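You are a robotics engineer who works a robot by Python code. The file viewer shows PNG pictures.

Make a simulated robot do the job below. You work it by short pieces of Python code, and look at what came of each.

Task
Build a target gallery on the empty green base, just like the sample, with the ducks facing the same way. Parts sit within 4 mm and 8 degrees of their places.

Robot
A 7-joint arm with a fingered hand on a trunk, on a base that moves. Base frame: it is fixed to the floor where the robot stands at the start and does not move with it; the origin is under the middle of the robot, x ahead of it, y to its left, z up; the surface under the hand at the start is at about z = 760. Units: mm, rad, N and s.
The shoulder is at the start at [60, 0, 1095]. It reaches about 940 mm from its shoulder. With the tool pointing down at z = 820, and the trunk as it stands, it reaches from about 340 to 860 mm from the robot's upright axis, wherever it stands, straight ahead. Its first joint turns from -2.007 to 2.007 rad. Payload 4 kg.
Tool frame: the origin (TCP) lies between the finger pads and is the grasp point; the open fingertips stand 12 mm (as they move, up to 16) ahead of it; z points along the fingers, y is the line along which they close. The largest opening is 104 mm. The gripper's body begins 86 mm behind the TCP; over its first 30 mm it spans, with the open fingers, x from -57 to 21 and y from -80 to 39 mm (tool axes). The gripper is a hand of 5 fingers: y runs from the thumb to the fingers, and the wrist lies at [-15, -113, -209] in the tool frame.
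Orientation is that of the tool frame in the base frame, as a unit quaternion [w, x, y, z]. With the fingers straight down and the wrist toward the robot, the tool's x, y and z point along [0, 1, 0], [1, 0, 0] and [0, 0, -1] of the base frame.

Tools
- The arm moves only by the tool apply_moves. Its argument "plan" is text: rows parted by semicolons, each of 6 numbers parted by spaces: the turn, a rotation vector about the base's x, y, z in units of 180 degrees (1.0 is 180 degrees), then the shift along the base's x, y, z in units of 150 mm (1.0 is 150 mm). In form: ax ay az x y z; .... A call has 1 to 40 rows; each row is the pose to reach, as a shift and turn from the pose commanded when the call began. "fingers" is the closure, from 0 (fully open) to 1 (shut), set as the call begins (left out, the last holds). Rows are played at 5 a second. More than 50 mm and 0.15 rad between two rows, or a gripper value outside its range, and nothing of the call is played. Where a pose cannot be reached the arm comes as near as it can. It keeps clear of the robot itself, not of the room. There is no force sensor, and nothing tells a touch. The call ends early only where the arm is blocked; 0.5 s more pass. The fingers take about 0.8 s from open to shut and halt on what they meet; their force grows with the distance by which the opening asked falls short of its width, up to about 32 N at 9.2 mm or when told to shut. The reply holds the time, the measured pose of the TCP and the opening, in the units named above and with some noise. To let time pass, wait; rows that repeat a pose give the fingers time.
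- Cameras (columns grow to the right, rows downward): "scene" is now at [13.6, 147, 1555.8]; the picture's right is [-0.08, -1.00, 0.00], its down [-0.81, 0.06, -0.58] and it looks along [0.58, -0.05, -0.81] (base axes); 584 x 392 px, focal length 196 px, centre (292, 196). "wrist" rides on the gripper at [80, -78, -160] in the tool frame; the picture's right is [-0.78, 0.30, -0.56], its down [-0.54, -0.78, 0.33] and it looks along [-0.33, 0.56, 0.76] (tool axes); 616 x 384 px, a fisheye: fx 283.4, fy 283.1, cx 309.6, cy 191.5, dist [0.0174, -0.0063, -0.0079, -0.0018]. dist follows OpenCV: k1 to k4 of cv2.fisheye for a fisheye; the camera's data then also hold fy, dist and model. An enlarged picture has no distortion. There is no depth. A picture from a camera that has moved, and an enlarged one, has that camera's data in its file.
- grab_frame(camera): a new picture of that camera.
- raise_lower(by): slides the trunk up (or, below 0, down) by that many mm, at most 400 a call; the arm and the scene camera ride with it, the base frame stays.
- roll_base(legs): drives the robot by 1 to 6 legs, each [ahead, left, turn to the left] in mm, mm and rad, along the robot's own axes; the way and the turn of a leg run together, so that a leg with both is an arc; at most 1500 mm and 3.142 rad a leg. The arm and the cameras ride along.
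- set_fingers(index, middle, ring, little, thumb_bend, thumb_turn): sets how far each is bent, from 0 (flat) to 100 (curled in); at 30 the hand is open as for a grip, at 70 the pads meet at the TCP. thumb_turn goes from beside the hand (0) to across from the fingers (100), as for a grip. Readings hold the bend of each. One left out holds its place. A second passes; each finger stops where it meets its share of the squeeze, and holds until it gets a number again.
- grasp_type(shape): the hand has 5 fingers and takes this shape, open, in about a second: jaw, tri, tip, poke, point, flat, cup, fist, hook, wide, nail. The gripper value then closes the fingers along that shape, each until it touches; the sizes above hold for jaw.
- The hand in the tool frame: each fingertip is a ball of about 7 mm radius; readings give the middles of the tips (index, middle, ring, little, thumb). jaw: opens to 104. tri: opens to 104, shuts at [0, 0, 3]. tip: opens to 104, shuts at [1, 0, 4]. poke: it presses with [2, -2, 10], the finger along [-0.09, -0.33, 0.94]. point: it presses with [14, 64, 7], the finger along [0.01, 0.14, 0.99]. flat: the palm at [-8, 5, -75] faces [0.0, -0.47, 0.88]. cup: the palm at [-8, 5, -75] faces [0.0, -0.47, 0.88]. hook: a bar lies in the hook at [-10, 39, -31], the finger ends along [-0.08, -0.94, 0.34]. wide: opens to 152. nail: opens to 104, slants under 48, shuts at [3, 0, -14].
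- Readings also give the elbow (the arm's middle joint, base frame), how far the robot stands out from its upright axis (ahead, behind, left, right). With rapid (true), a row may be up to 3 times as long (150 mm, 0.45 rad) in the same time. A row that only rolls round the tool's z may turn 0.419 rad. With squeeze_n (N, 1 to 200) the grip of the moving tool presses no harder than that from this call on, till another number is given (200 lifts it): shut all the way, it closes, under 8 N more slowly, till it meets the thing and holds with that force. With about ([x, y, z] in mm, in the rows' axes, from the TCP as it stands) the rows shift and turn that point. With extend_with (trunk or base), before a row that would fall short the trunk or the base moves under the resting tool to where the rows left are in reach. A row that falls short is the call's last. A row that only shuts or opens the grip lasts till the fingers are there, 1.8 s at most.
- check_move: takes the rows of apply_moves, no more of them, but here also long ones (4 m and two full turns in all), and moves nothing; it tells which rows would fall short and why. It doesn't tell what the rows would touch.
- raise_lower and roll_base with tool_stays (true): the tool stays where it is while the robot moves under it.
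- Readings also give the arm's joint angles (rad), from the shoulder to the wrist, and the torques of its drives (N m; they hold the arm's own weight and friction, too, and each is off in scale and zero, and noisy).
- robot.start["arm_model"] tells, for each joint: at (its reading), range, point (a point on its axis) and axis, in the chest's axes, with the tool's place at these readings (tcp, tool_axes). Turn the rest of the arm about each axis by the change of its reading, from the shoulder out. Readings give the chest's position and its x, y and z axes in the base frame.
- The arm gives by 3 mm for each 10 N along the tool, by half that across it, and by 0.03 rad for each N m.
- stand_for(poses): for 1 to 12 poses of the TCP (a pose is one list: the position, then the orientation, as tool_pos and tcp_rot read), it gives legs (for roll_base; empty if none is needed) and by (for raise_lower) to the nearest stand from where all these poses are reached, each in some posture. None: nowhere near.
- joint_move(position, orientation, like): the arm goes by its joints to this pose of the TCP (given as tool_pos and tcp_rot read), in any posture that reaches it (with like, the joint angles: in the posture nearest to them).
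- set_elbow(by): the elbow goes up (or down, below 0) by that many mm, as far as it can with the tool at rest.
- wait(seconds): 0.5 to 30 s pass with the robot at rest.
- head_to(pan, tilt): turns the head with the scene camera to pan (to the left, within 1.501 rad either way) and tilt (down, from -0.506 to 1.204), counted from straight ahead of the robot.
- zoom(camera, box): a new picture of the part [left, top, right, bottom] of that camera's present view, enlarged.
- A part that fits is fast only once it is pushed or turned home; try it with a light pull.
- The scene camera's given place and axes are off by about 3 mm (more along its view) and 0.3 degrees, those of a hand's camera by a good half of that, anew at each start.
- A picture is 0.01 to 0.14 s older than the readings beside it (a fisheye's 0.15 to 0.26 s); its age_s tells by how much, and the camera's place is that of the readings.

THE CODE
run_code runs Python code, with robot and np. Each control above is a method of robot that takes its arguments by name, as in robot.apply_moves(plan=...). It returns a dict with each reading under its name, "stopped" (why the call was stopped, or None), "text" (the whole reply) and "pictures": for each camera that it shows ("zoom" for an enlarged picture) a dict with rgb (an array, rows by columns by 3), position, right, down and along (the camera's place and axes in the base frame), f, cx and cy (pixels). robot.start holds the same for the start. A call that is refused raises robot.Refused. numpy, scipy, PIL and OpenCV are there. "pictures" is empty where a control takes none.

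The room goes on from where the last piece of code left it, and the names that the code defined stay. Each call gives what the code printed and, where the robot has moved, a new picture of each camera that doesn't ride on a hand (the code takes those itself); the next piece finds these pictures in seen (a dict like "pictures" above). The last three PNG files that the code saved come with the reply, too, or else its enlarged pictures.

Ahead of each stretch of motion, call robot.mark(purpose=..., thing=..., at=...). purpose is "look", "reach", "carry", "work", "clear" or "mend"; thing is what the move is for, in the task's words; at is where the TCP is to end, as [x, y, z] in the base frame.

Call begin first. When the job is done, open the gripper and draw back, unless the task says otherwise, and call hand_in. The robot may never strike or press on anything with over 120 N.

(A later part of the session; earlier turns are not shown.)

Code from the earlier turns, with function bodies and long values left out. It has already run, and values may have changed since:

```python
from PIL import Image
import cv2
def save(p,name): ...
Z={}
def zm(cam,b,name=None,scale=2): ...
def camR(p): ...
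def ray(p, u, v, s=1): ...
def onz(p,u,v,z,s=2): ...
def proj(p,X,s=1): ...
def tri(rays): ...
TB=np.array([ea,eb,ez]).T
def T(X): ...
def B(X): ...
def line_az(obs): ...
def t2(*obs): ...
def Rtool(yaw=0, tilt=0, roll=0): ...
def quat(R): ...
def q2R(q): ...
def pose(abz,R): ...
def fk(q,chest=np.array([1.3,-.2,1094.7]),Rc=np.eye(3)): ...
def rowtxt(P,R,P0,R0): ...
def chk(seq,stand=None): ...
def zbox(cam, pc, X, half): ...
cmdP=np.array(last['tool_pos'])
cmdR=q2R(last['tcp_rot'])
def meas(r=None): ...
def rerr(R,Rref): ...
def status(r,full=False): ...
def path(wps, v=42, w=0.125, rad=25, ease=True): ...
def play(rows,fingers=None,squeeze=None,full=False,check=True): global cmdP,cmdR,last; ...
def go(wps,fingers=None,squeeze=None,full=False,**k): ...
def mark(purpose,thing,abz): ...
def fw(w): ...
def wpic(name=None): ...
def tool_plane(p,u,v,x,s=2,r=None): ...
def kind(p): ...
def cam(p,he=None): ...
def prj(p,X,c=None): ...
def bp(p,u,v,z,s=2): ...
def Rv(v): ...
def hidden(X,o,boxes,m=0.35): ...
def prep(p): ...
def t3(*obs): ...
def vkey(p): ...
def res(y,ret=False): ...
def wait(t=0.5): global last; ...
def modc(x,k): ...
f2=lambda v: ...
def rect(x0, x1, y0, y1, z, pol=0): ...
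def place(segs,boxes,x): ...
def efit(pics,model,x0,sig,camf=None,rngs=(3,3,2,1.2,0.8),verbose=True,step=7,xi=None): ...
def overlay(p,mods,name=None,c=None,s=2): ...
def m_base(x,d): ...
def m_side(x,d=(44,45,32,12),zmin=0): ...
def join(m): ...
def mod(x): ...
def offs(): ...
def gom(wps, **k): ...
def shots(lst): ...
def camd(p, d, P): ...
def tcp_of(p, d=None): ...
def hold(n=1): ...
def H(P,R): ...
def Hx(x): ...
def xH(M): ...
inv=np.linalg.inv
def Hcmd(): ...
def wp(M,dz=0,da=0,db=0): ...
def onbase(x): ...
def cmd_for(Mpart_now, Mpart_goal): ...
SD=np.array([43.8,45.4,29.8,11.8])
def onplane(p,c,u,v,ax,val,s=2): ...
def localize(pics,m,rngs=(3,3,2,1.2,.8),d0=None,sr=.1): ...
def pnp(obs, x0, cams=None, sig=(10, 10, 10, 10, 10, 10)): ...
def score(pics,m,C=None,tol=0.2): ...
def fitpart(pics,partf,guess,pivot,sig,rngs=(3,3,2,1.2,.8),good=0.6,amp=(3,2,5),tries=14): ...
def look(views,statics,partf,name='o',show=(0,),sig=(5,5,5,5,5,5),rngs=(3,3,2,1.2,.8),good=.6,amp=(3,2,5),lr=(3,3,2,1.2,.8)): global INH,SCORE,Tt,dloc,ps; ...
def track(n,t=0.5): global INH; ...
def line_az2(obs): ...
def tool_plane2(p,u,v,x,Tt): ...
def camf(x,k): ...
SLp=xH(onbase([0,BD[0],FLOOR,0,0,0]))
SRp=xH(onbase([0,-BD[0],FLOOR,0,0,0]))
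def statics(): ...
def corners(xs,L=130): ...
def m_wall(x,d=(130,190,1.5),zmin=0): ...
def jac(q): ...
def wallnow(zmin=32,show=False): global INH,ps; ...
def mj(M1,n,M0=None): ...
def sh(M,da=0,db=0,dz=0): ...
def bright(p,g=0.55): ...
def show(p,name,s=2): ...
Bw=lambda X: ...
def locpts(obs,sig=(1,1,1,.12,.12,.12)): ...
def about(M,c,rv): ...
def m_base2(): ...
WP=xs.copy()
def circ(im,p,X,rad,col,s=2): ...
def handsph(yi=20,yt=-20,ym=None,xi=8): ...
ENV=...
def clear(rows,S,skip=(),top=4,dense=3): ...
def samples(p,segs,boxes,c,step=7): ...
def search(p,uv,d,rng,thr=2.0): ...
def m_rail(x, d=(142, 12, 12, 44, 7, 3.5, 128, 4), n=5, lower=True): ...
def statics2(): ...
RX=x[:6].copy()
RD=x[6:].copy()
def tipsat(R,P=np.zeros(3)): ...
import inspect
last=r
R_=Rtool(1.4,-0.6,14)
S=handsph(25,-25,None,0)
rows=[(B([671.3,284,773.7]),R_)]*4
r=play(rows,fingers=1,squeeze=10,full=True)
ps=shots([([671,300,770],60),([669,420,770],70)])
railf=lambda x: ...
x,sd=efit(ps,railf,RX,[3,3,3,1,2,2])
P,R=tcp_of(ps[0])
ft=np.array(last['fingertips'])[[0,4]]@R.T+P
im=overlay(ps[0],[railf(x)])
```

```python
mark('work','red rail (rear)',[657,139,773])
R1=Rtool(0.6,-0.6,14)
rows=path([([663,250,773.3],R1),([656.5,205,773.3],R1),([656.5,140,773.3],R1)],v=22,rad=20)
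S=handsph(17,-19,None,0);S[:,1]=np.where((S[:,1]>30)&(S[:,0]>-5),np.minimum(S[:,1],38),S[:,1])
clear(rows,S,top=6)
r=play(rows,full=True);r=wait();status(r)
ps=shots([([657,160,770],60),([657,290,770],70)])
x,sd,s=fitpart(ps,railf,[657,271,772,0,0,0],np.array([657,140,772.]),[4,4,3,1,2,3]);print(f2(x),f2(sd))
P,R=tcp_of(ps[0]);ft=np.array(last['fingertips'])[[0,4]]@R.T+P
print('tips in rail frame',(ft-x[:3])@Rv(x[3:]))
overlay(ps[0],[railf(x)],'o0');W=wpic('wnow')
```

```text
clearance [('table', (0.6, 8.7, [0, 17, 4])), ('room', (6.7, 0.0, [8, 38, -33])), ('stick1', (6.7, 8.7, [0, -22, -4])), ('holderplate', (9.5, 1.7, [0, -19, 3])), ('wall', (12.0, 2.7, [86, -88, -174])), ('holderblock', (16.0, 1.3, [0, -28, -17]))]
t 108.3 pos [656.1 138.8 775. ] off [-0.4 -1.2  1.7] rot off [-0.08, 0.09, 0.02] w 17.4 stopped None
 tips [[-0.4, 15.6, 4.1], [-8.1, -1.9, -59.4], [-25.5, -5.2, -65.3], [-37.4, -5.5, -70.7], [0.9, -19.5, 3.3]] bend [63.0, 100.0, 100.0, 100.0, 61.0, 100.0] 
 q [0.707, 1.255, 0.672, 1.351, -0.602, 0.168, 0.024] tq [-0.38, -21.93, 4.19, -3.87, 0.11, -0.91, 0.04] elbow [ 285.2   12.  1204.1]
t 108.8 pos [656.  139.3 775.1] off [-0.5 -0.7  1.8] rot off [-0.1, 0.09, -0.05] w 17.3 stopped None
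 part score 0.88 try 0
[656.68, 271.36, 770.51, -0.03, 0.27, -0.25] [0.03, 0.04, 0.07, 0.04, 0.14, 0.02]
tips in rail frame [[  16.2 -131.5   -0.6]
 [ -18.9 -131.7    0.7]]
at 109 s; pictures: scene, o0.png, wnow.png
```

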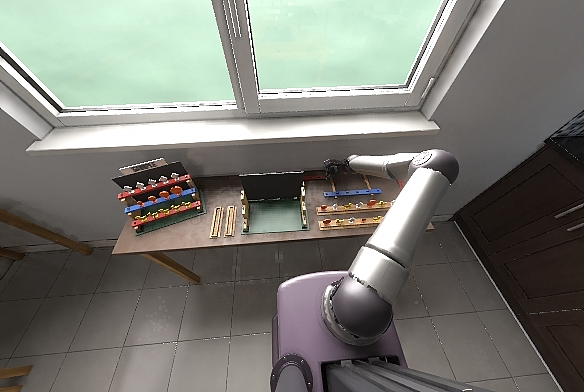

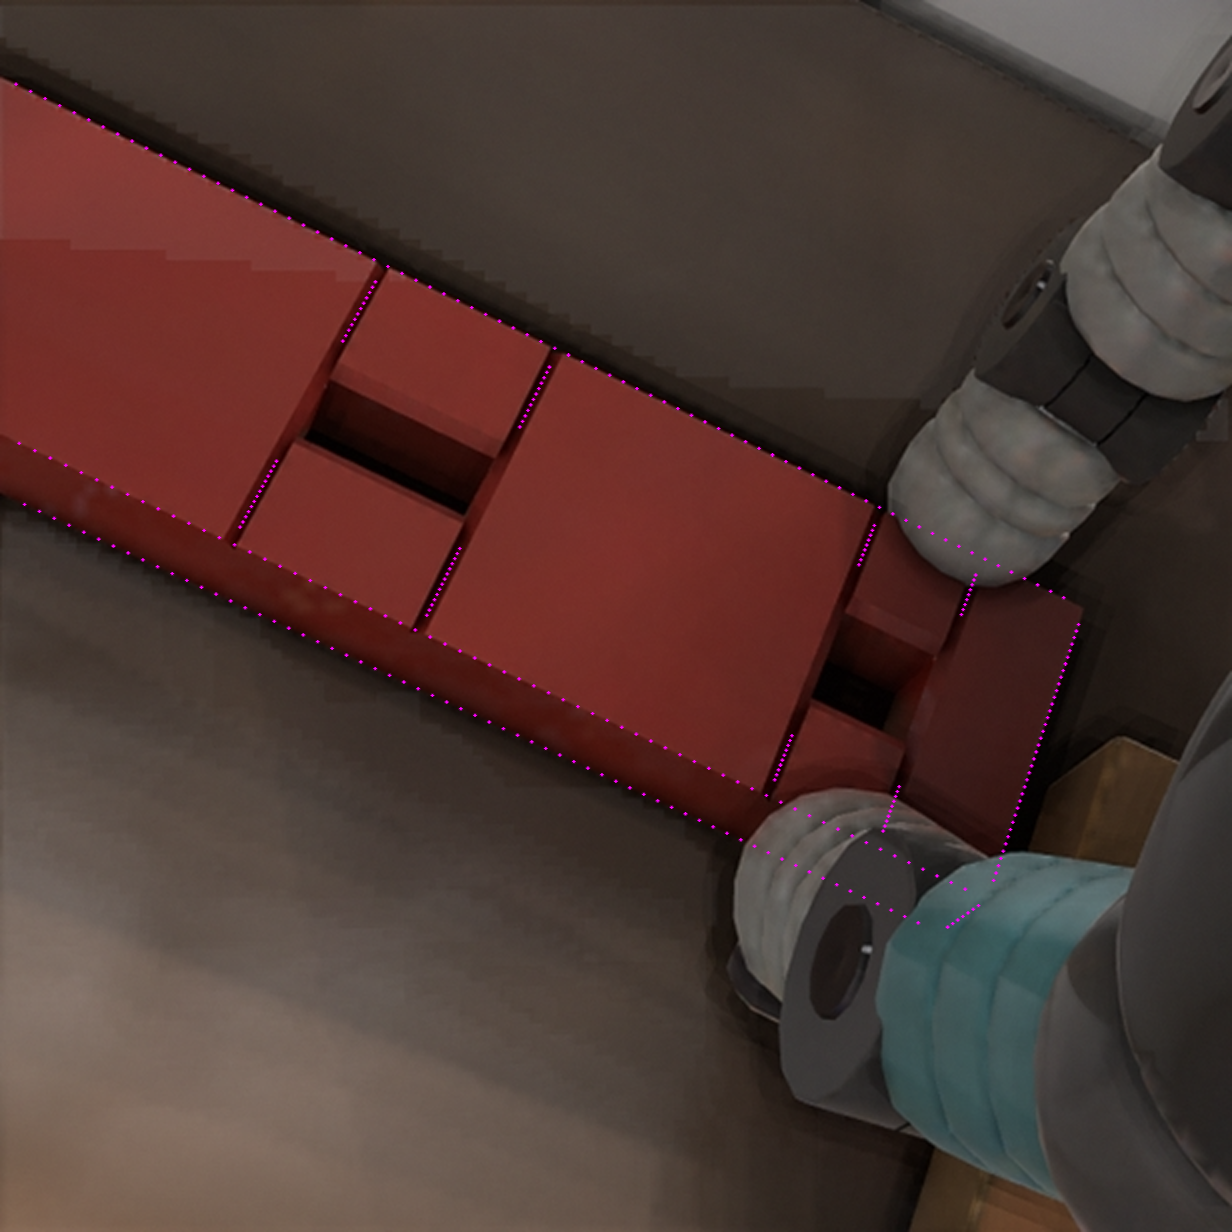

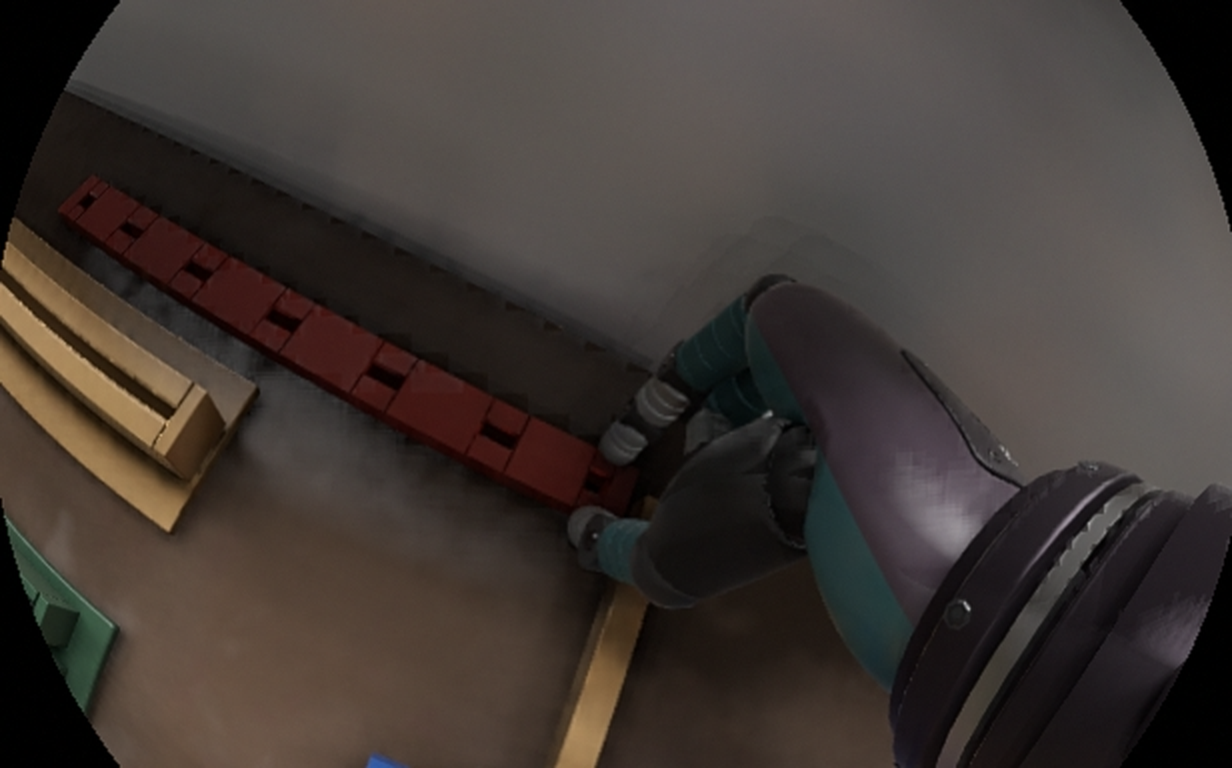

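```python
RX=x.copy()
mark('reach','red rail (rear)',[657,258,772])
R2=Rtool(-0.2,-0.7,1.5)
rows=hold(2)+path([([656,141,788],R1),([641,195,800],Rtool(0,-0.7,7))],v=30,rad=12)
clear(rows,handsph(24,-24,None,0),top=4)
play(rows,fingers=fw(34))
r=robot.grasp_type(shape='tri');last=r;print(r['stands out'],r['fingertips'])
rows=path([([643,235,797],Rtool(0,-0.7,5)),([656.5,258.5,786],R2)],v=16,rad=15)
clear(rows,handsph(24,-24,24,8),top=6)
r=play(rows,fingers=fw(34));r=wait();status(r,True);print(r['stands out'])
ps=shots([([657,270,770],60),([657,370,770],60)])
x,sd,s=fitpart(ps,railf,RX,np.array([657,260,772.]),[4,4,3,1,2,3]);print(f2(x),f2(sd))
P,R=tcp_of(ps[0]);ft=np.array(last['fingertips'])[[0,1,4]]@R.T+P
print(P,'tips in rail frame',(ft-x[:3])@Rv(x[3:]))
overlay(ps[0],[railf(x)],'o0');W=wpic('wnow')
```

```text
clearance [('table', (0.7, 1.7, [0, 24, 4])), ('stick1', (6.6, 0.0, [0, -27, -4])), ('wall', (10.6, 6.7, [86, -88, -174])), ('room', (15.7, 1.7, [8, 43, -33]))]
t 111.4 pos [641.3 195.3 800.1] off [0.3 0.3 0.1] rot off [-0.15, 0.07, -0.3] w 34.7 stopped None
[746.0, 276.0, 276.0, 276.0] [[8.6, 56.4, 2.6], [-9.0, 54.9, 5.0], [-24.8, -7.2, -56.3], [-36.6, -7.7, -61.8], [0.3, -58.0, 2.0]]
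 clearance [('wall', (-0.6, 3.0, [86, -88, -174])), ('room', (6.2, 6.7, [-9, 53, -30])), ('holderblock', (7.7, 6.7, [0, -30, -10])), ('holderplate', (11.4, 6.7, [0, -24, 3])), ('table', (13.1, 6.7, [-9, 24, 4])), ('stick1', (59.7, 0.0, [-46, 24, -44]))]
t 115.0 pos [657.5 258.4 786.8] off [ 1.  -0.1  0.8] rot off [-0.03, -0.2, -0.05] w 33.9 stopped None
t 115.5 pos [657.6 258.4 786.8] off [ 1.1 -0.1  0.8] rot off [-0.03, -0.2, -0.05] w 33.9 stopped None
 tips [[9.1, 23.0, 4.9], [-9.1, 24.0, 4.7], [-25.1, -6.9, -55.4], [-35.8, -7.5, -61.7], [0.1, -25.7, 2.2]] bend [57.0, 57.0, 95.0, 96.0, 56.0, 100.0] 
 q [-0.023, 1.026, -0.007, 1.48, -0.332, -0.028, 0.372] tq [-0.02, -21.44, -0.81, -5.57, 0.03, -0.79, 0.06] elbow [ 326.9  234.2 1278.4]
[747.0, 276.0, 276.0, 276.0]
 part score 0.72 try 0
[656.69, 271.88, 771.09, 0.02, 0.55, -0.07] [0.07, 0.05, 0.14, 0.1, 0.17, 0.05]
[656.3 258.6 787.5] tips in rail frame [[ 22.6  -4.1  12.3]
 [ 23.6 -22.3  12.1]
 [-26.1 -13.1  13.6]]
at 115 s; pictures: scene, o0.png, wnow.png
```

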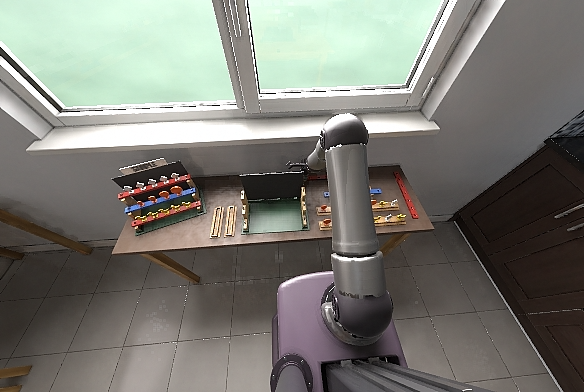

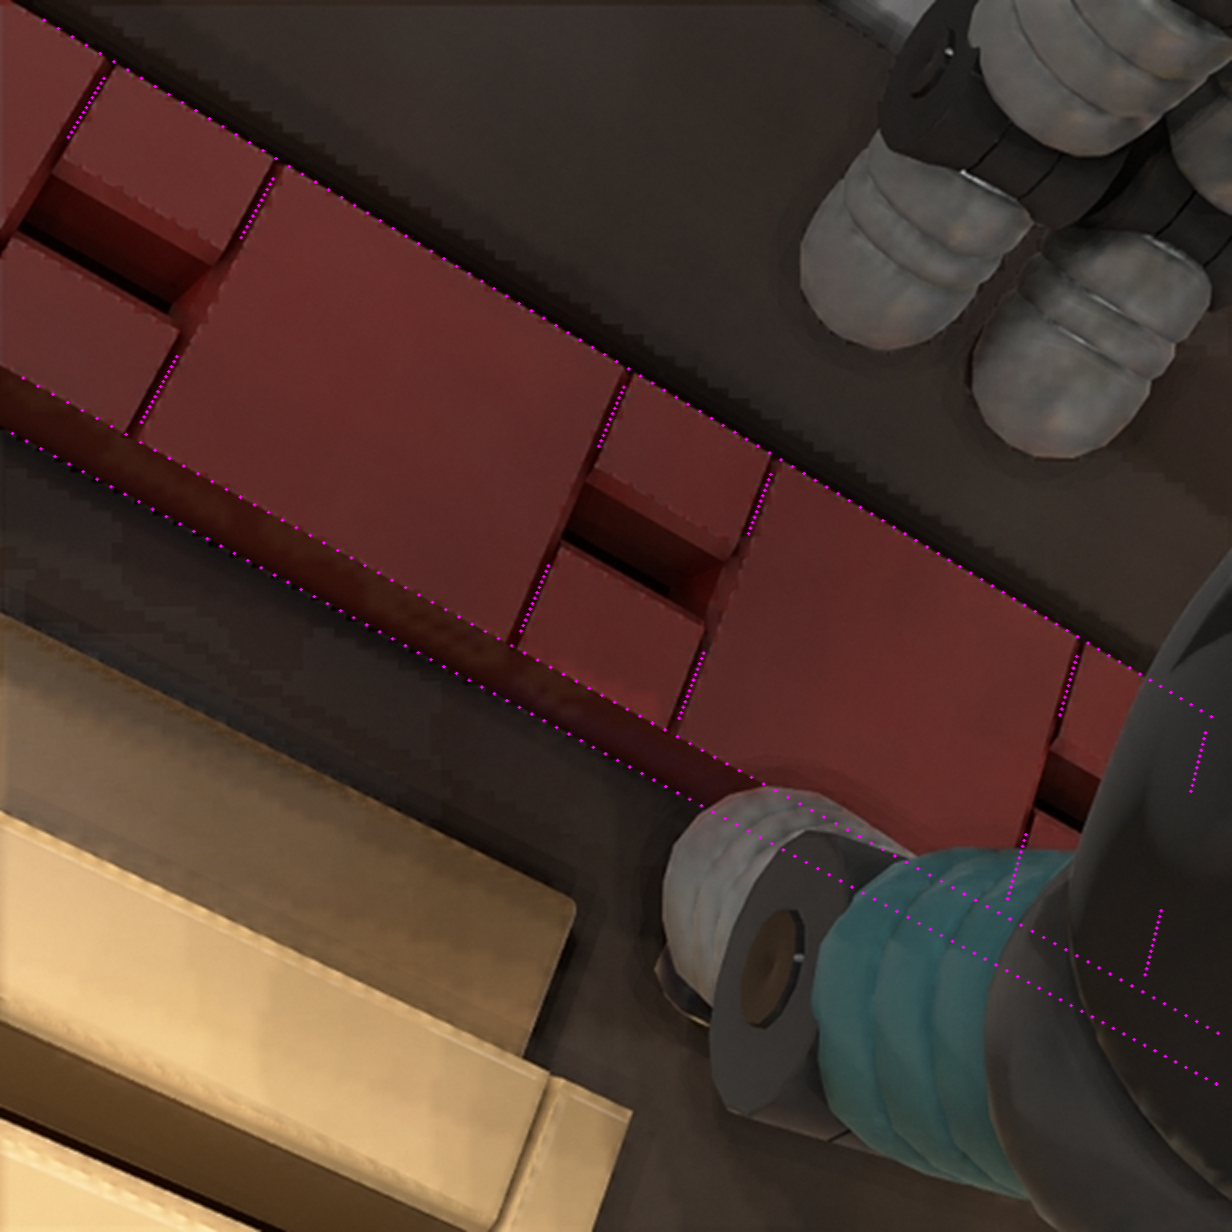

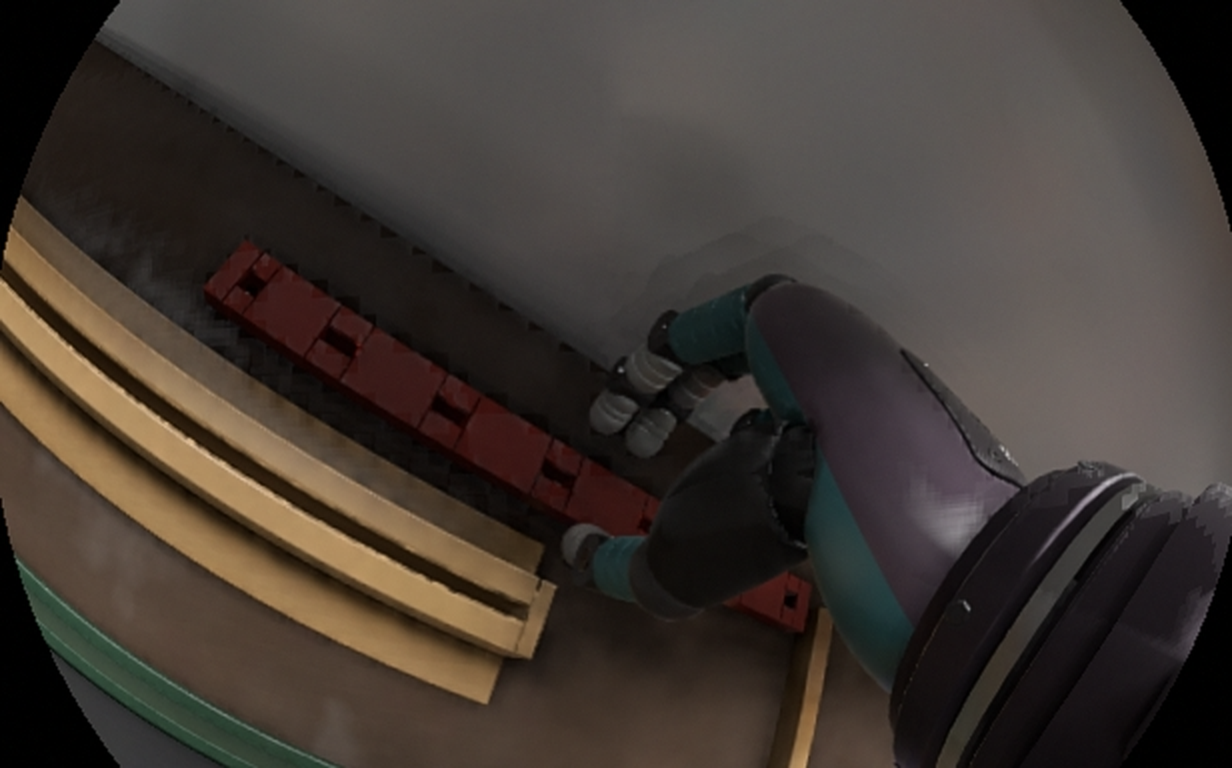

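```python
print(onplane(ps[0],cam(ps[0]),577,905,2,764.3))
print(WP)
S_=robot.grab_frame(camera='scene')['pictures']['scene']
p=zm('scene',zbox('scene',S_,[560,300,780],70),'snow_b')
p0=Z['snow']
def walltop(p):
    x,sd=efit([p],lambda x:m_wall(x),WP,[0,0,0,0,0,0] if False else [3,3,0.01,0.01,0.01,1]);return f2(x)
try: print(walltop(p0),walltop(p))
except Exception as e: print(e)
import os;os.remove('snow_b.png')
im=np.hstack([p0['rgb'][60:200,200:380],p['rgb'][60:200,200:380]]);Image.fromarray(im).resize((1440,560),Image.LANCZOS).save('cmp.png')
```

```text
[632.4 264.6 764.3]
[523.5 414.6 768.6  -0.2   1.7  -0.1]
 fit n,med mm: [(143, 0.27)]
 fit n,med mm: [(143, 0.31)]
[522.97, 414.94, 768.61, -0.15, 1.68, -0.2] [522.95, 414.81, 768.61, -0.15, 1.68, -0.19]
at 115 s; pictures: cmp.png
```

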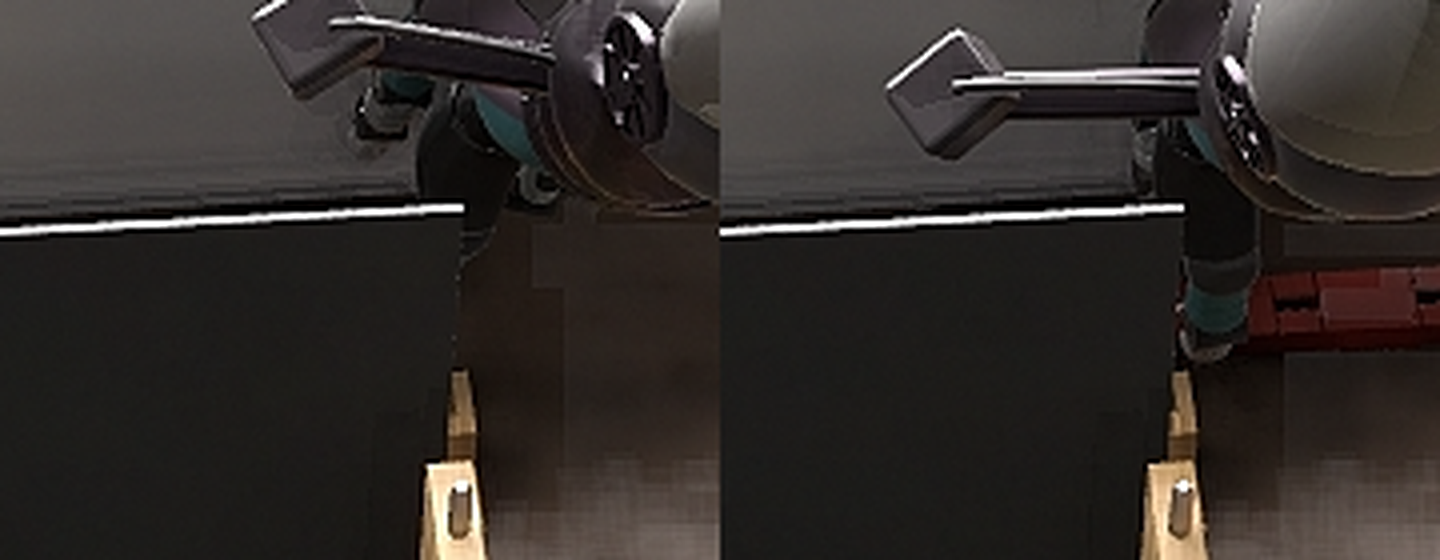

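```python
RX=x.copy()
def safe(rows,S,skip=(),m=2,top=4):
    if clear(rows,S,skip,top)<m: raise RuntimeError('too close')
    return rows
R2=Rtool(-0.1,-1.0,1.2)
rows=path([([657.2,258,771.2],R2)],v=8)
clear(rows,handsph(24,-24,24,9),top=5)
r=play(rows)
r=play(hold(4),fingers=1,squeeze=14,full=True)
ps=shots([([657,270,770],60),([657,370,770],60)])
x,sd,s=fitpart(ps,railf,RX,np.array([657,260,772.]),[4,4,3,1,2,3]);print(f2(x),f2(sd))
P,R=tcp_of(ps[0]);ft=np.array(last['fingertips'])[[0,1,4]]@R.T+P
print(P,'tips in rail frame',(ft-x[:3])@Rv(x[3:]))
overlay(ps[0],[railf(x)],'o0')
```

```text
clearance [('table', (-1.6, 3.7, [-9, 24, 4])), ('holderplate', (0.5, 3.7, [0, -24, 3])), ('holderblock', (4.1, 2.7, [0, -33, -17])), ('room', (5.7, 3.7, [-9, 53, -30])), ('wall', (6.8, 3.7, [86, -88, -174]))]
t 116.5 pos [655.7 256.4 773.1] off [-1.5 -1.6  1.9] rot off [-0.17, 0.27, 0.01] w 33.9 stopped None
t 117.9 pos [656.1 256.9 771.8] off [-1.1 -1.1  0.6] rot off [-0.2, 0.43, -0.08] w 19.1 stopped None
 tips [[8.6, 15.1, 4.1], [-8.4, 14.7, 3.5], [-24.4, -6.8, -59.7], [-36.5, -6.6, -64.9], [-0.4, -19.0, 3.5]] bend [64.0, 64.0, 98.0, 99.0, 61.0, 100.0] 
 q [-0.038, 1.061, -0.026, 1.463, -0.323, -0.042, 0.374] tq [0.33, -20.68, -0.58, -5.43, 0.01, -0.72, 0.03] elbow [ 337.5  239.1 1267.4]
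 part score 0.64 try 0
[654.43, 270.41, 770.62, -0.22, 0.02, -1.44] [0.09, 0.05, 0.18, 0.11, 0.17, 0.06]
[655.1 255.4 771.7] tips in rail frame [[ 16.   -5.9  -2.7]
 [ 16.  -22.9  -2.5]
 [-17.9 -15.7  -2.7]]
at 118 s; pictures: scene, o0.png
```

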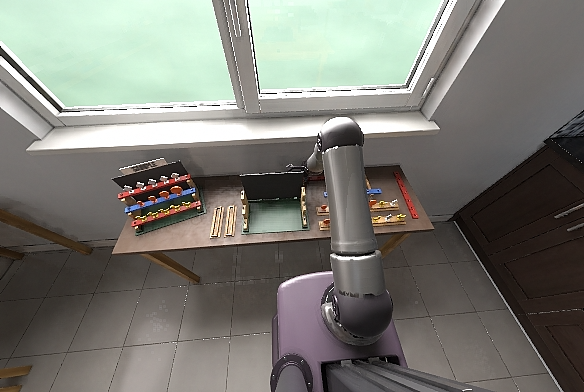

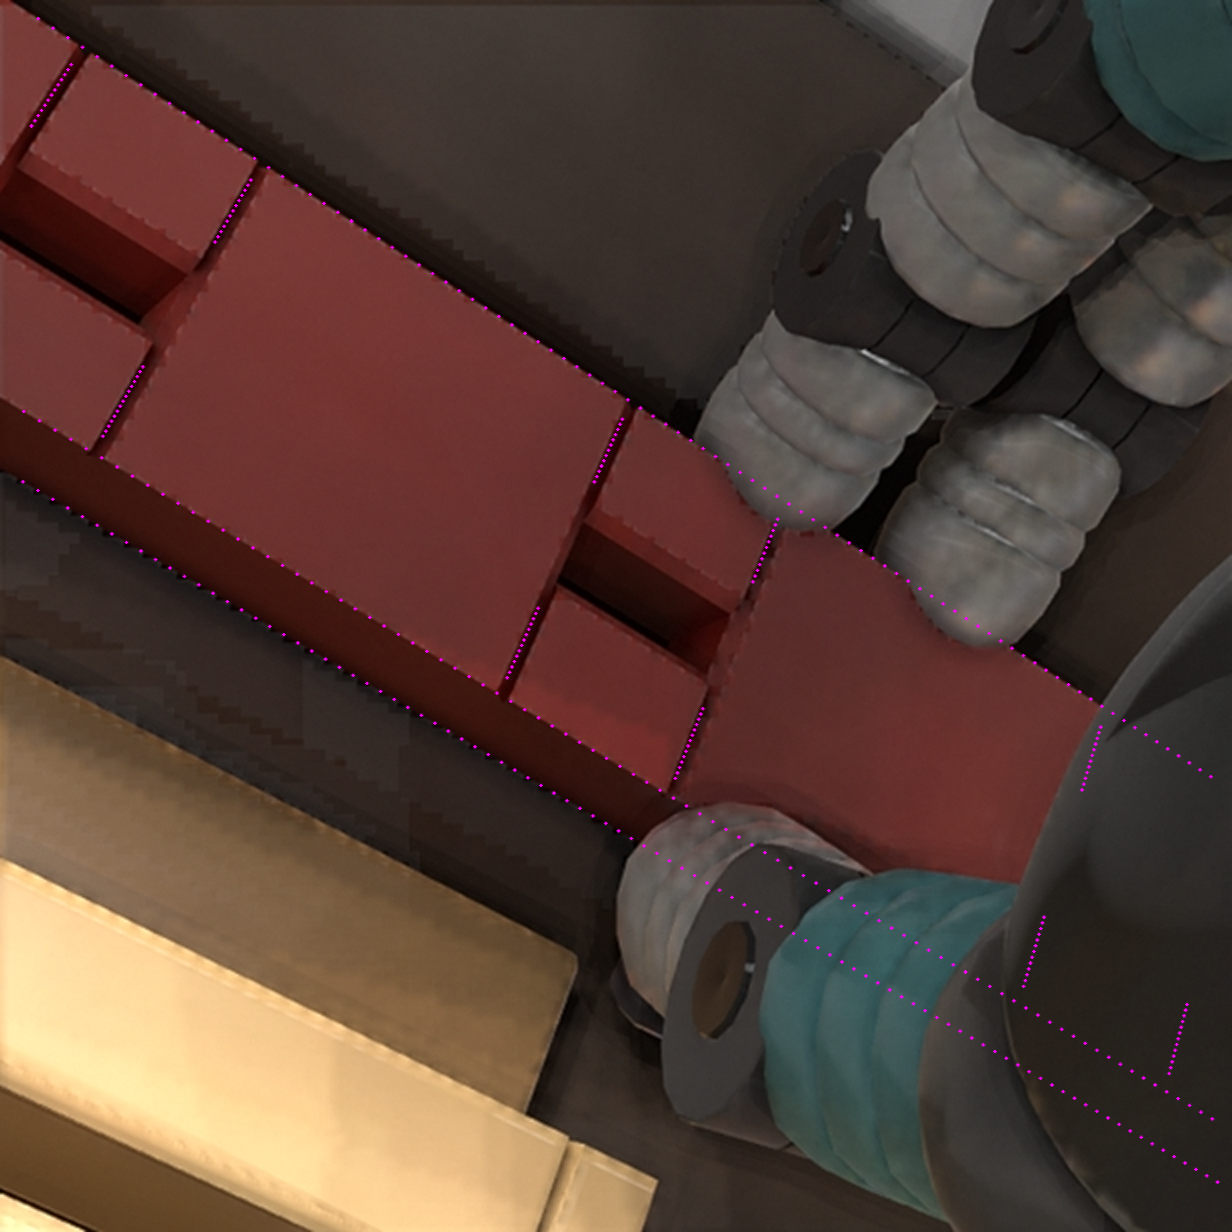

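```python
INH=inv(H(P,R))@Hx(x);RX=x.copy()
mark('carry','red rail (rear) to the bottom step',[394,401,809])
rows=path([([657.2,256,800],R2)],v=10)
r=play(rows);r=wait();status(r,True)
def inhand(views,partf,sig=(4,4,4,3,3,3),showk=None,amp=(3,2,3),good=.6):
    global ps,INH,SCORE
    ps=shots(views);P,R=tcp_of(ps[0]);g=xH(H(P,R)@INH)
    x,sd,SCORE=fitpart(ps,partf,g,P,sig,amp=amp,good=good);INH=inv(H(P,R))@Hx(x)
    print(' part',f2(x),'change',f2(x-g),'sd',f2(sd))
    if showk is not None: overlay(ps[showk],[partf(x)],'o0')
    return x
x=inhand([([657,270,800],60),([657,370,800],60)],railf,showk=1)
```

```text
t 119.4 pos [657.2 254.4 800.5] off [-0.  -1.6  0.5] rot off [-0.26, 0.34, -0.08] w 17.8 stopped None
t 119.9 pos [657.1 254.3 800.5] off [-0.1 -1.7  0.5] rot off [-0.26, 0.34, -0.08] w 17.8 stopped None
 tips [[8.6, 15.1, 4.1], [-7.6, 14.8, 3.8], [-25.1, -4.1, -66.5], [-36.4, -5.9, -69.9], [-0.4, -19.0, 3.5]] bend [64.0, 64.0, 100.0, 100.0, 61.0, 100.0] 
 q [-0.016, 0.995, -0.002, 1.487, -0.332, -0.002, 0.361] tq [-0.12, -22.15, -0.6, -6.13, 0.05, -0.97, 0.08] elbow [ 322.6  232.9 1287.4]
 part score 0.70 try 0
 part [654.33, 268.85, 797.12, -3.1, 0.25, 0.09] change [-0.35, 0.25, -1.22, -2.78, 0.31, 1.58] sd [0.09, 0.06, 0.19, 0.11, 0.17, 0.05]
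at 120 s; pictures: scene, o0.png
```

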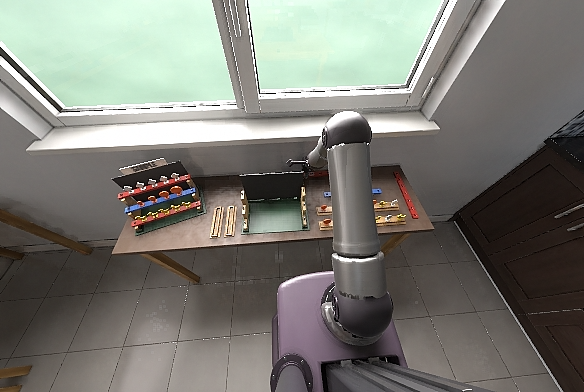

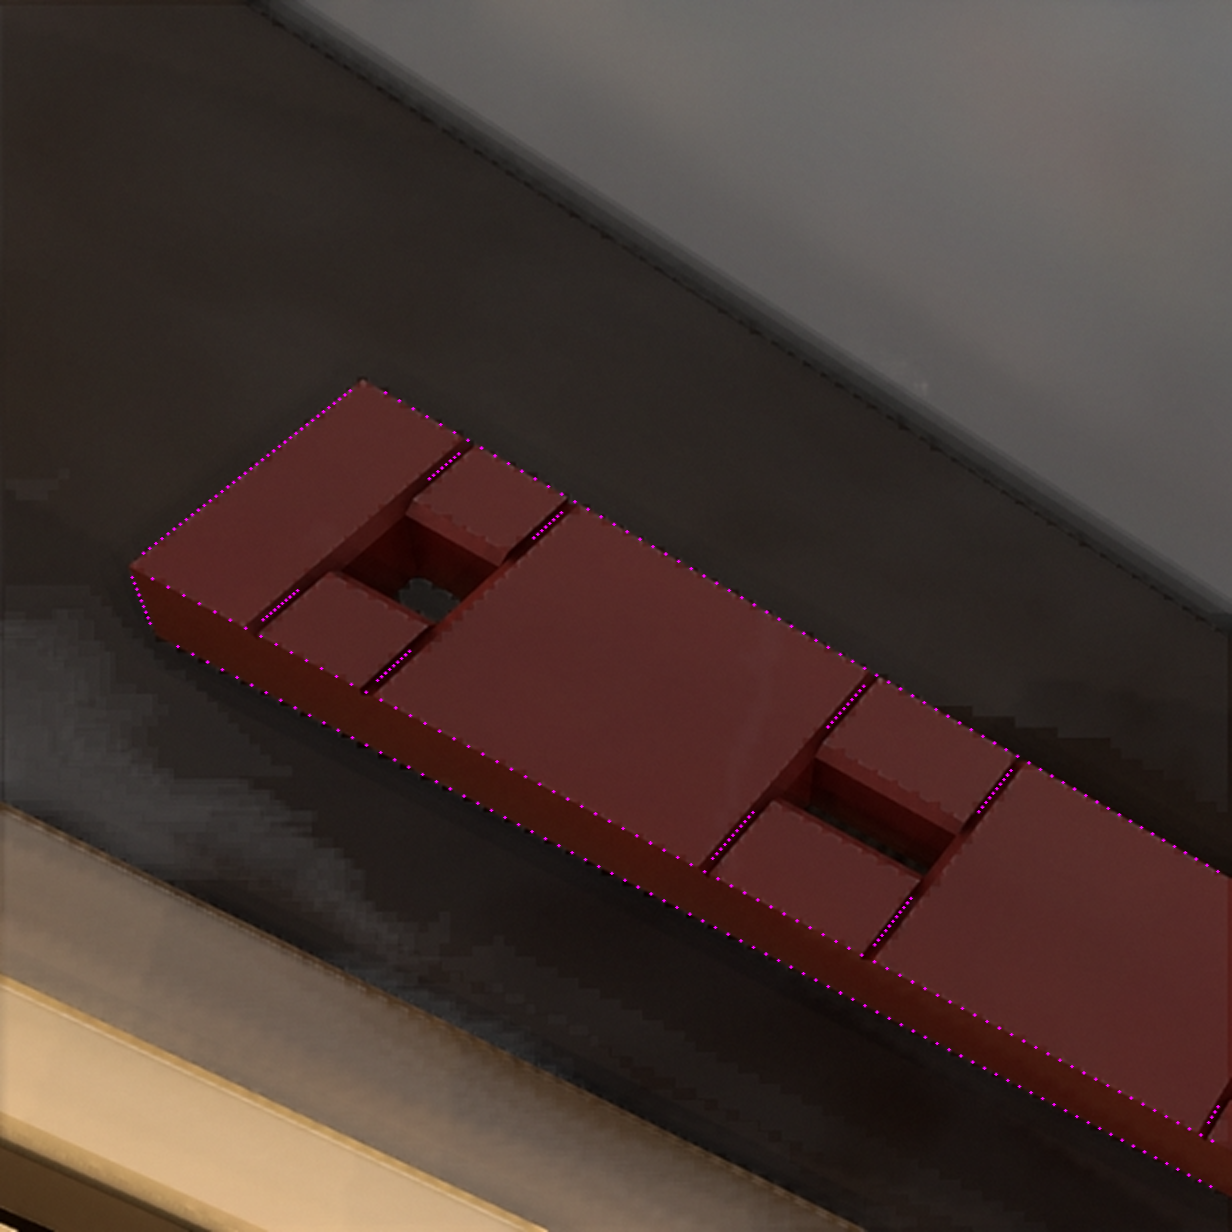

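```python
r=wait(1.5);print(r['fingertips'],r['joint torques'])
x=inhand([([657,270,800],60),([657,370,800],60)],railf)
P,R=tcp_of(ps[0]);ft=np.array(last['fingertips'])[[0,1,4]]@R.T+P
print(P,'tips in rail frame',(ft-x[:3])@Rv(x[3:]))
```

```text
[[8.6, 15.1, 4.1], [-7.4, 14.8, 4.5], [-25.1, -4.1, -66.5], [-36.4, -5.9, -69.9], [-0.4, -19.0, 3.5]] [0.01, -22.43, -0.66, -6.14, 0.04, -0.97, 0.07]
 part score 0.70 try 0
 part [654.62, 268.85, 796.98, -1.11, 0.77, -0.16] change [0.34, -0.09, -0.03, 1.99, 0.51, -0.26] sd [0.08, 0.05, 0.16, 0.1, 0.16, 0.05]
[655.3 253.7 799.3] tips in rail frame [[ 15.9  -6.4  -1.3]
 [ 15.6 -22.4  -2.3]
 [-18.2 -15.5  -2. ]]
at 121 s; pictures: scene, 575_zoom.png, 576_zoom.png
```

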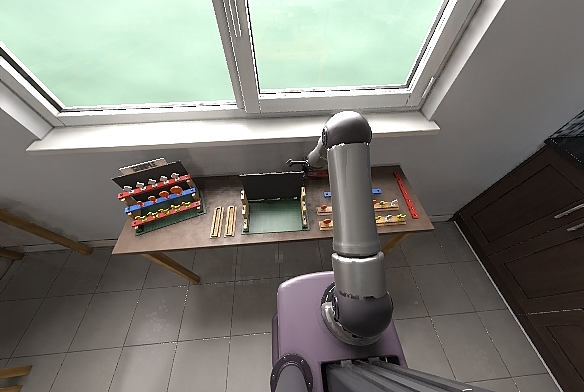

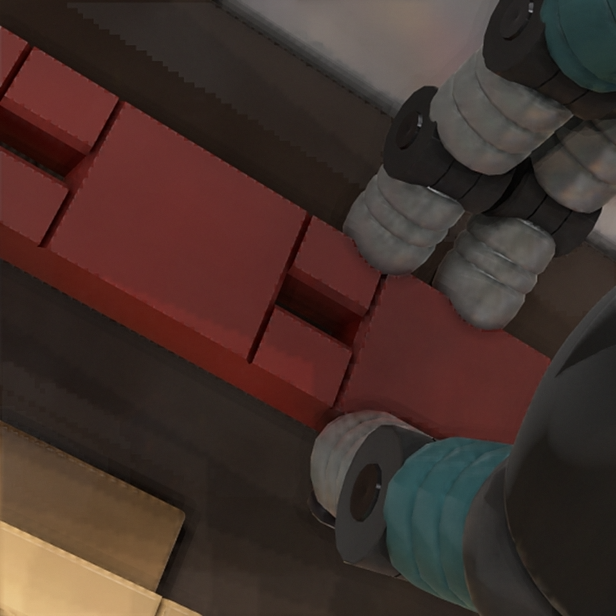

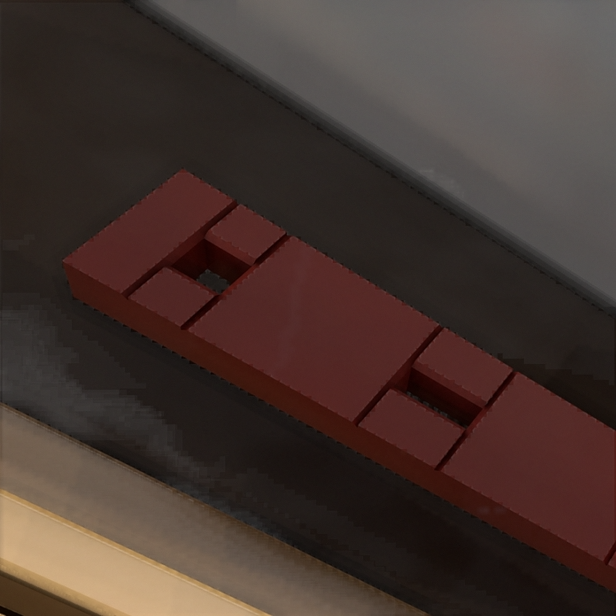

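```python
def railsph(INH):
    pts=np.array([[0,y,-5,1] for y in np.linspace(-130,130,14)])@INH.T
    return np.c_[pts[:,:3],np.full(14,13.5)]
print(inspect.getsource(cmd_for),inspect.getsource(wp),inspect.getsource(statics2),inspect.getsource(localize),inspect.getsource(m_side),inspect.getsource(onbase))
print(SRp,SLp,SD)
goal=np.array([394.1,416.45,808.3+22,0,0,-0.05])
Tg=Hx(goal)@inv(INH);Pg,Rg=Tg[:3,3],TB@Tg[:3,:3]
print(Pg,rerr(Rg,R2))
Rg=Rtool(0,-1,2.5)
rows=path([([655,250,835],R2),([588,250,900],Rg),([580,290,1005],Rg),([440,375,1005],Rg),([396,401,900],Rg),([396,401,835],Rg)],v=40,rad=40)
S=np.vstack([handsph(16,-19,16,9),railsph(INH)])
clear(rows,S,top=7);print(len(rows))
c=robot.check_move(plan='; '.join(rowtxt(P,R,cmdP,cmdR) for P,R in rows));print(c['text'][:300])
```

```text
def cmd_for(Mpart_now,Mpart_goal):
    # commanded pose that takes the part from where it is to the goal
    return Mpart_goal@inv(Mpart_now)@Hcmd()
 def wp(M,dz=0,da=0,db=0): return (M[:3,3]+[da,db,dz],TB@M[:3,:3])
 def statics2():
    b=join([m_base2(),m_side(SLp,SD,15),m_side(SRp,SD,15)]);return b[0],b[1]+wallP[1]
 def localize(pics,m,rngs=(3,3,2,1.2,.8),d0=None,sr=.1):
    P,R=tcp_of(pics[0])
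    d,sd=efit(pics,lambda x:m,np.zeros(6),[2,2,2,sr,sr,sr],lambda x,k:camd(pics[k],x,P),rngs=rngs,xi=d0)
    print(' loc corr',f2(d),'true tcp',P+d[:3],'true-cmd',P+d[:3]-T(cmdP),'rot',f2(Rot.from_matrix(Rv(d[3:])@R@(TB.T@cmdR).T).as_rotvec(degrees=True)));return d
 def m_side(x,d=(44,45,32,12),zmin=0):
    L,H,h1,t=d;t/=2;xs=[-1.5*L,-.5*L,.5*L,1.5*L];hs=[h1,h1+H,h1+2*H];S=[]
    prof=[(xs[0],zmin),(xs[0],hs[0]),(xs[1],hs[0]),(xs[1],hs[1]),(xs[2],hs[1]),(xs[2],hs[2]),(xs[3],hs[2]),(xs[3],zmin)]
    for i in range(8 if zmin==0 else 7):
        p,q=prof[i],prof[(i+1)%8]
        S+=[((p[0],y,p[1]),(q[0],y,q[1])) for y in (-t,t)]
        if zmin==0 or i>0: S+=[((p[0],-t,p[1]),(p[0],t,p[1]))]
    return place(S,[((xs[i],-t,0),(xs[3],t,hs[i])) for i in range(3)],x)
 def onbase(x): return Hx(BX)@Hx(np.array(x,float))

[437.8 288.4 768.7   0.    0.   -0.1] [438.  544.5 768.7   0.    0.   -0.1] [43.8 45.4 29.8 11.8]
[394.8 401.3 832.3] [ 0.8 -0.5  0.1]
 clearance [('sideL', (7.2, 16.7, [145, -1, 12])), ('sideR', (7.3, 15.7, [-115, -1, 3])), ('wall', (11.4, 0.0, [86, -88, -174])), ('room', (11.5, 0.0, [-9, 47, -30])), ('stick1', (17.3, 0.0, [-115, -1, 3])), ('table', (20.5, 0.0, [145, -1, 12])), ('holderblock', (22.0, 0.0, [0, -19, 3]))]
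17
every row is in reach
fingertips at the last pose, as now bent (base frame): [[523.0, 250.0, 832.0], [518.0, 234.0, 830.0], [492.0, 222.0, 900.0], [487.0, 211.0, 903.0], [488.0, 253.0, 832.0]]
at 121 s; pictures: scene
```

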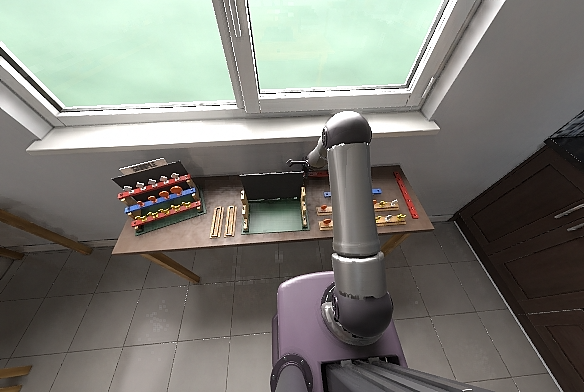

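```python
rows=path([([655,250,835],R2),([588,250,900],Rg),([580,290,1005],Rg),([440,375,1005],Rg),([391,401,900],Rg),([393.5,401.5,837],Rg)],v=36,rad=40)
safe(rows,S)
r=play(rows);r=wait();status(r,True)
V1=[([394,440,830],60),([394,535,820],45),([394,295,820],50)]
xs=look(V1,statics2(),railf,show=(1,2),sig=(4,4,4,3,3,3),amp=(3,2,3));W=wpic('wnow')
```

```text
clearance [('sideL', (9.7, 18.7, [145, -1, 12])), ('sideR', (9.8, 18.7, [-115, -1, 3])), ('wall', (11.1, 0.0, [86, -88, -174])), ('room', (11.4, 0.0, [-9, 47, -30]))]
t 126.3 pos [393.7 400.4 836. ] off [ 0.2 -1.1 -1. ] rot off [-0.11, 0.01, -0.1] w 17.0 stopped None
t 126.8 pos [393.6 400.6 835.9] off [ 0.1 -0.9 -1.1] rot off [-0.11, 0.01, 0.06] w 17.0 stopped None
 tips [[8.6, 15.1, 4.1], [-8.0, 14.0, 3.7], [-25.1, -4.1, -66.5], [-36.4, -5.9, -69.9], [0.6, -19.2, 3.0]] bend [64.0, 64.0, 100.0, 100.0, 61.0, 100.0] 
 q [-0.475, 0.609, 0.077, 2.281, -2.374, 0.482, 2.873] tq [-0.03, -14.52, -0.77, -3.06, -0.16, 0.91, 0.07] elbow [ 208.7  318.9 1384.5]
 part score 0.68 try 3
 in-hand change [0.01, -0.15, -0.84, -3.11, -0.01, -0.81] sd [0.03, 0.04, 0.06, 0.04, 0.14, 0.02]
 fit n,med mm: [(22, 0.01), (265, 0.16), (113, 0.06)]
 loc corr [1.4, 0.56, -0.49, -0.17, -0.08, -0.01] true tcp [393.8 401.6 836.6] true-cmd [ 0.3  0.1 -0.4] rot [-0.31, 0.07, -0.05]
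 part [393.08, 416.65, 833.78, -2.95, 0.55, -0.89]
at 127 s; pictures: scene, o1.png, o2.png, wnow.png
```

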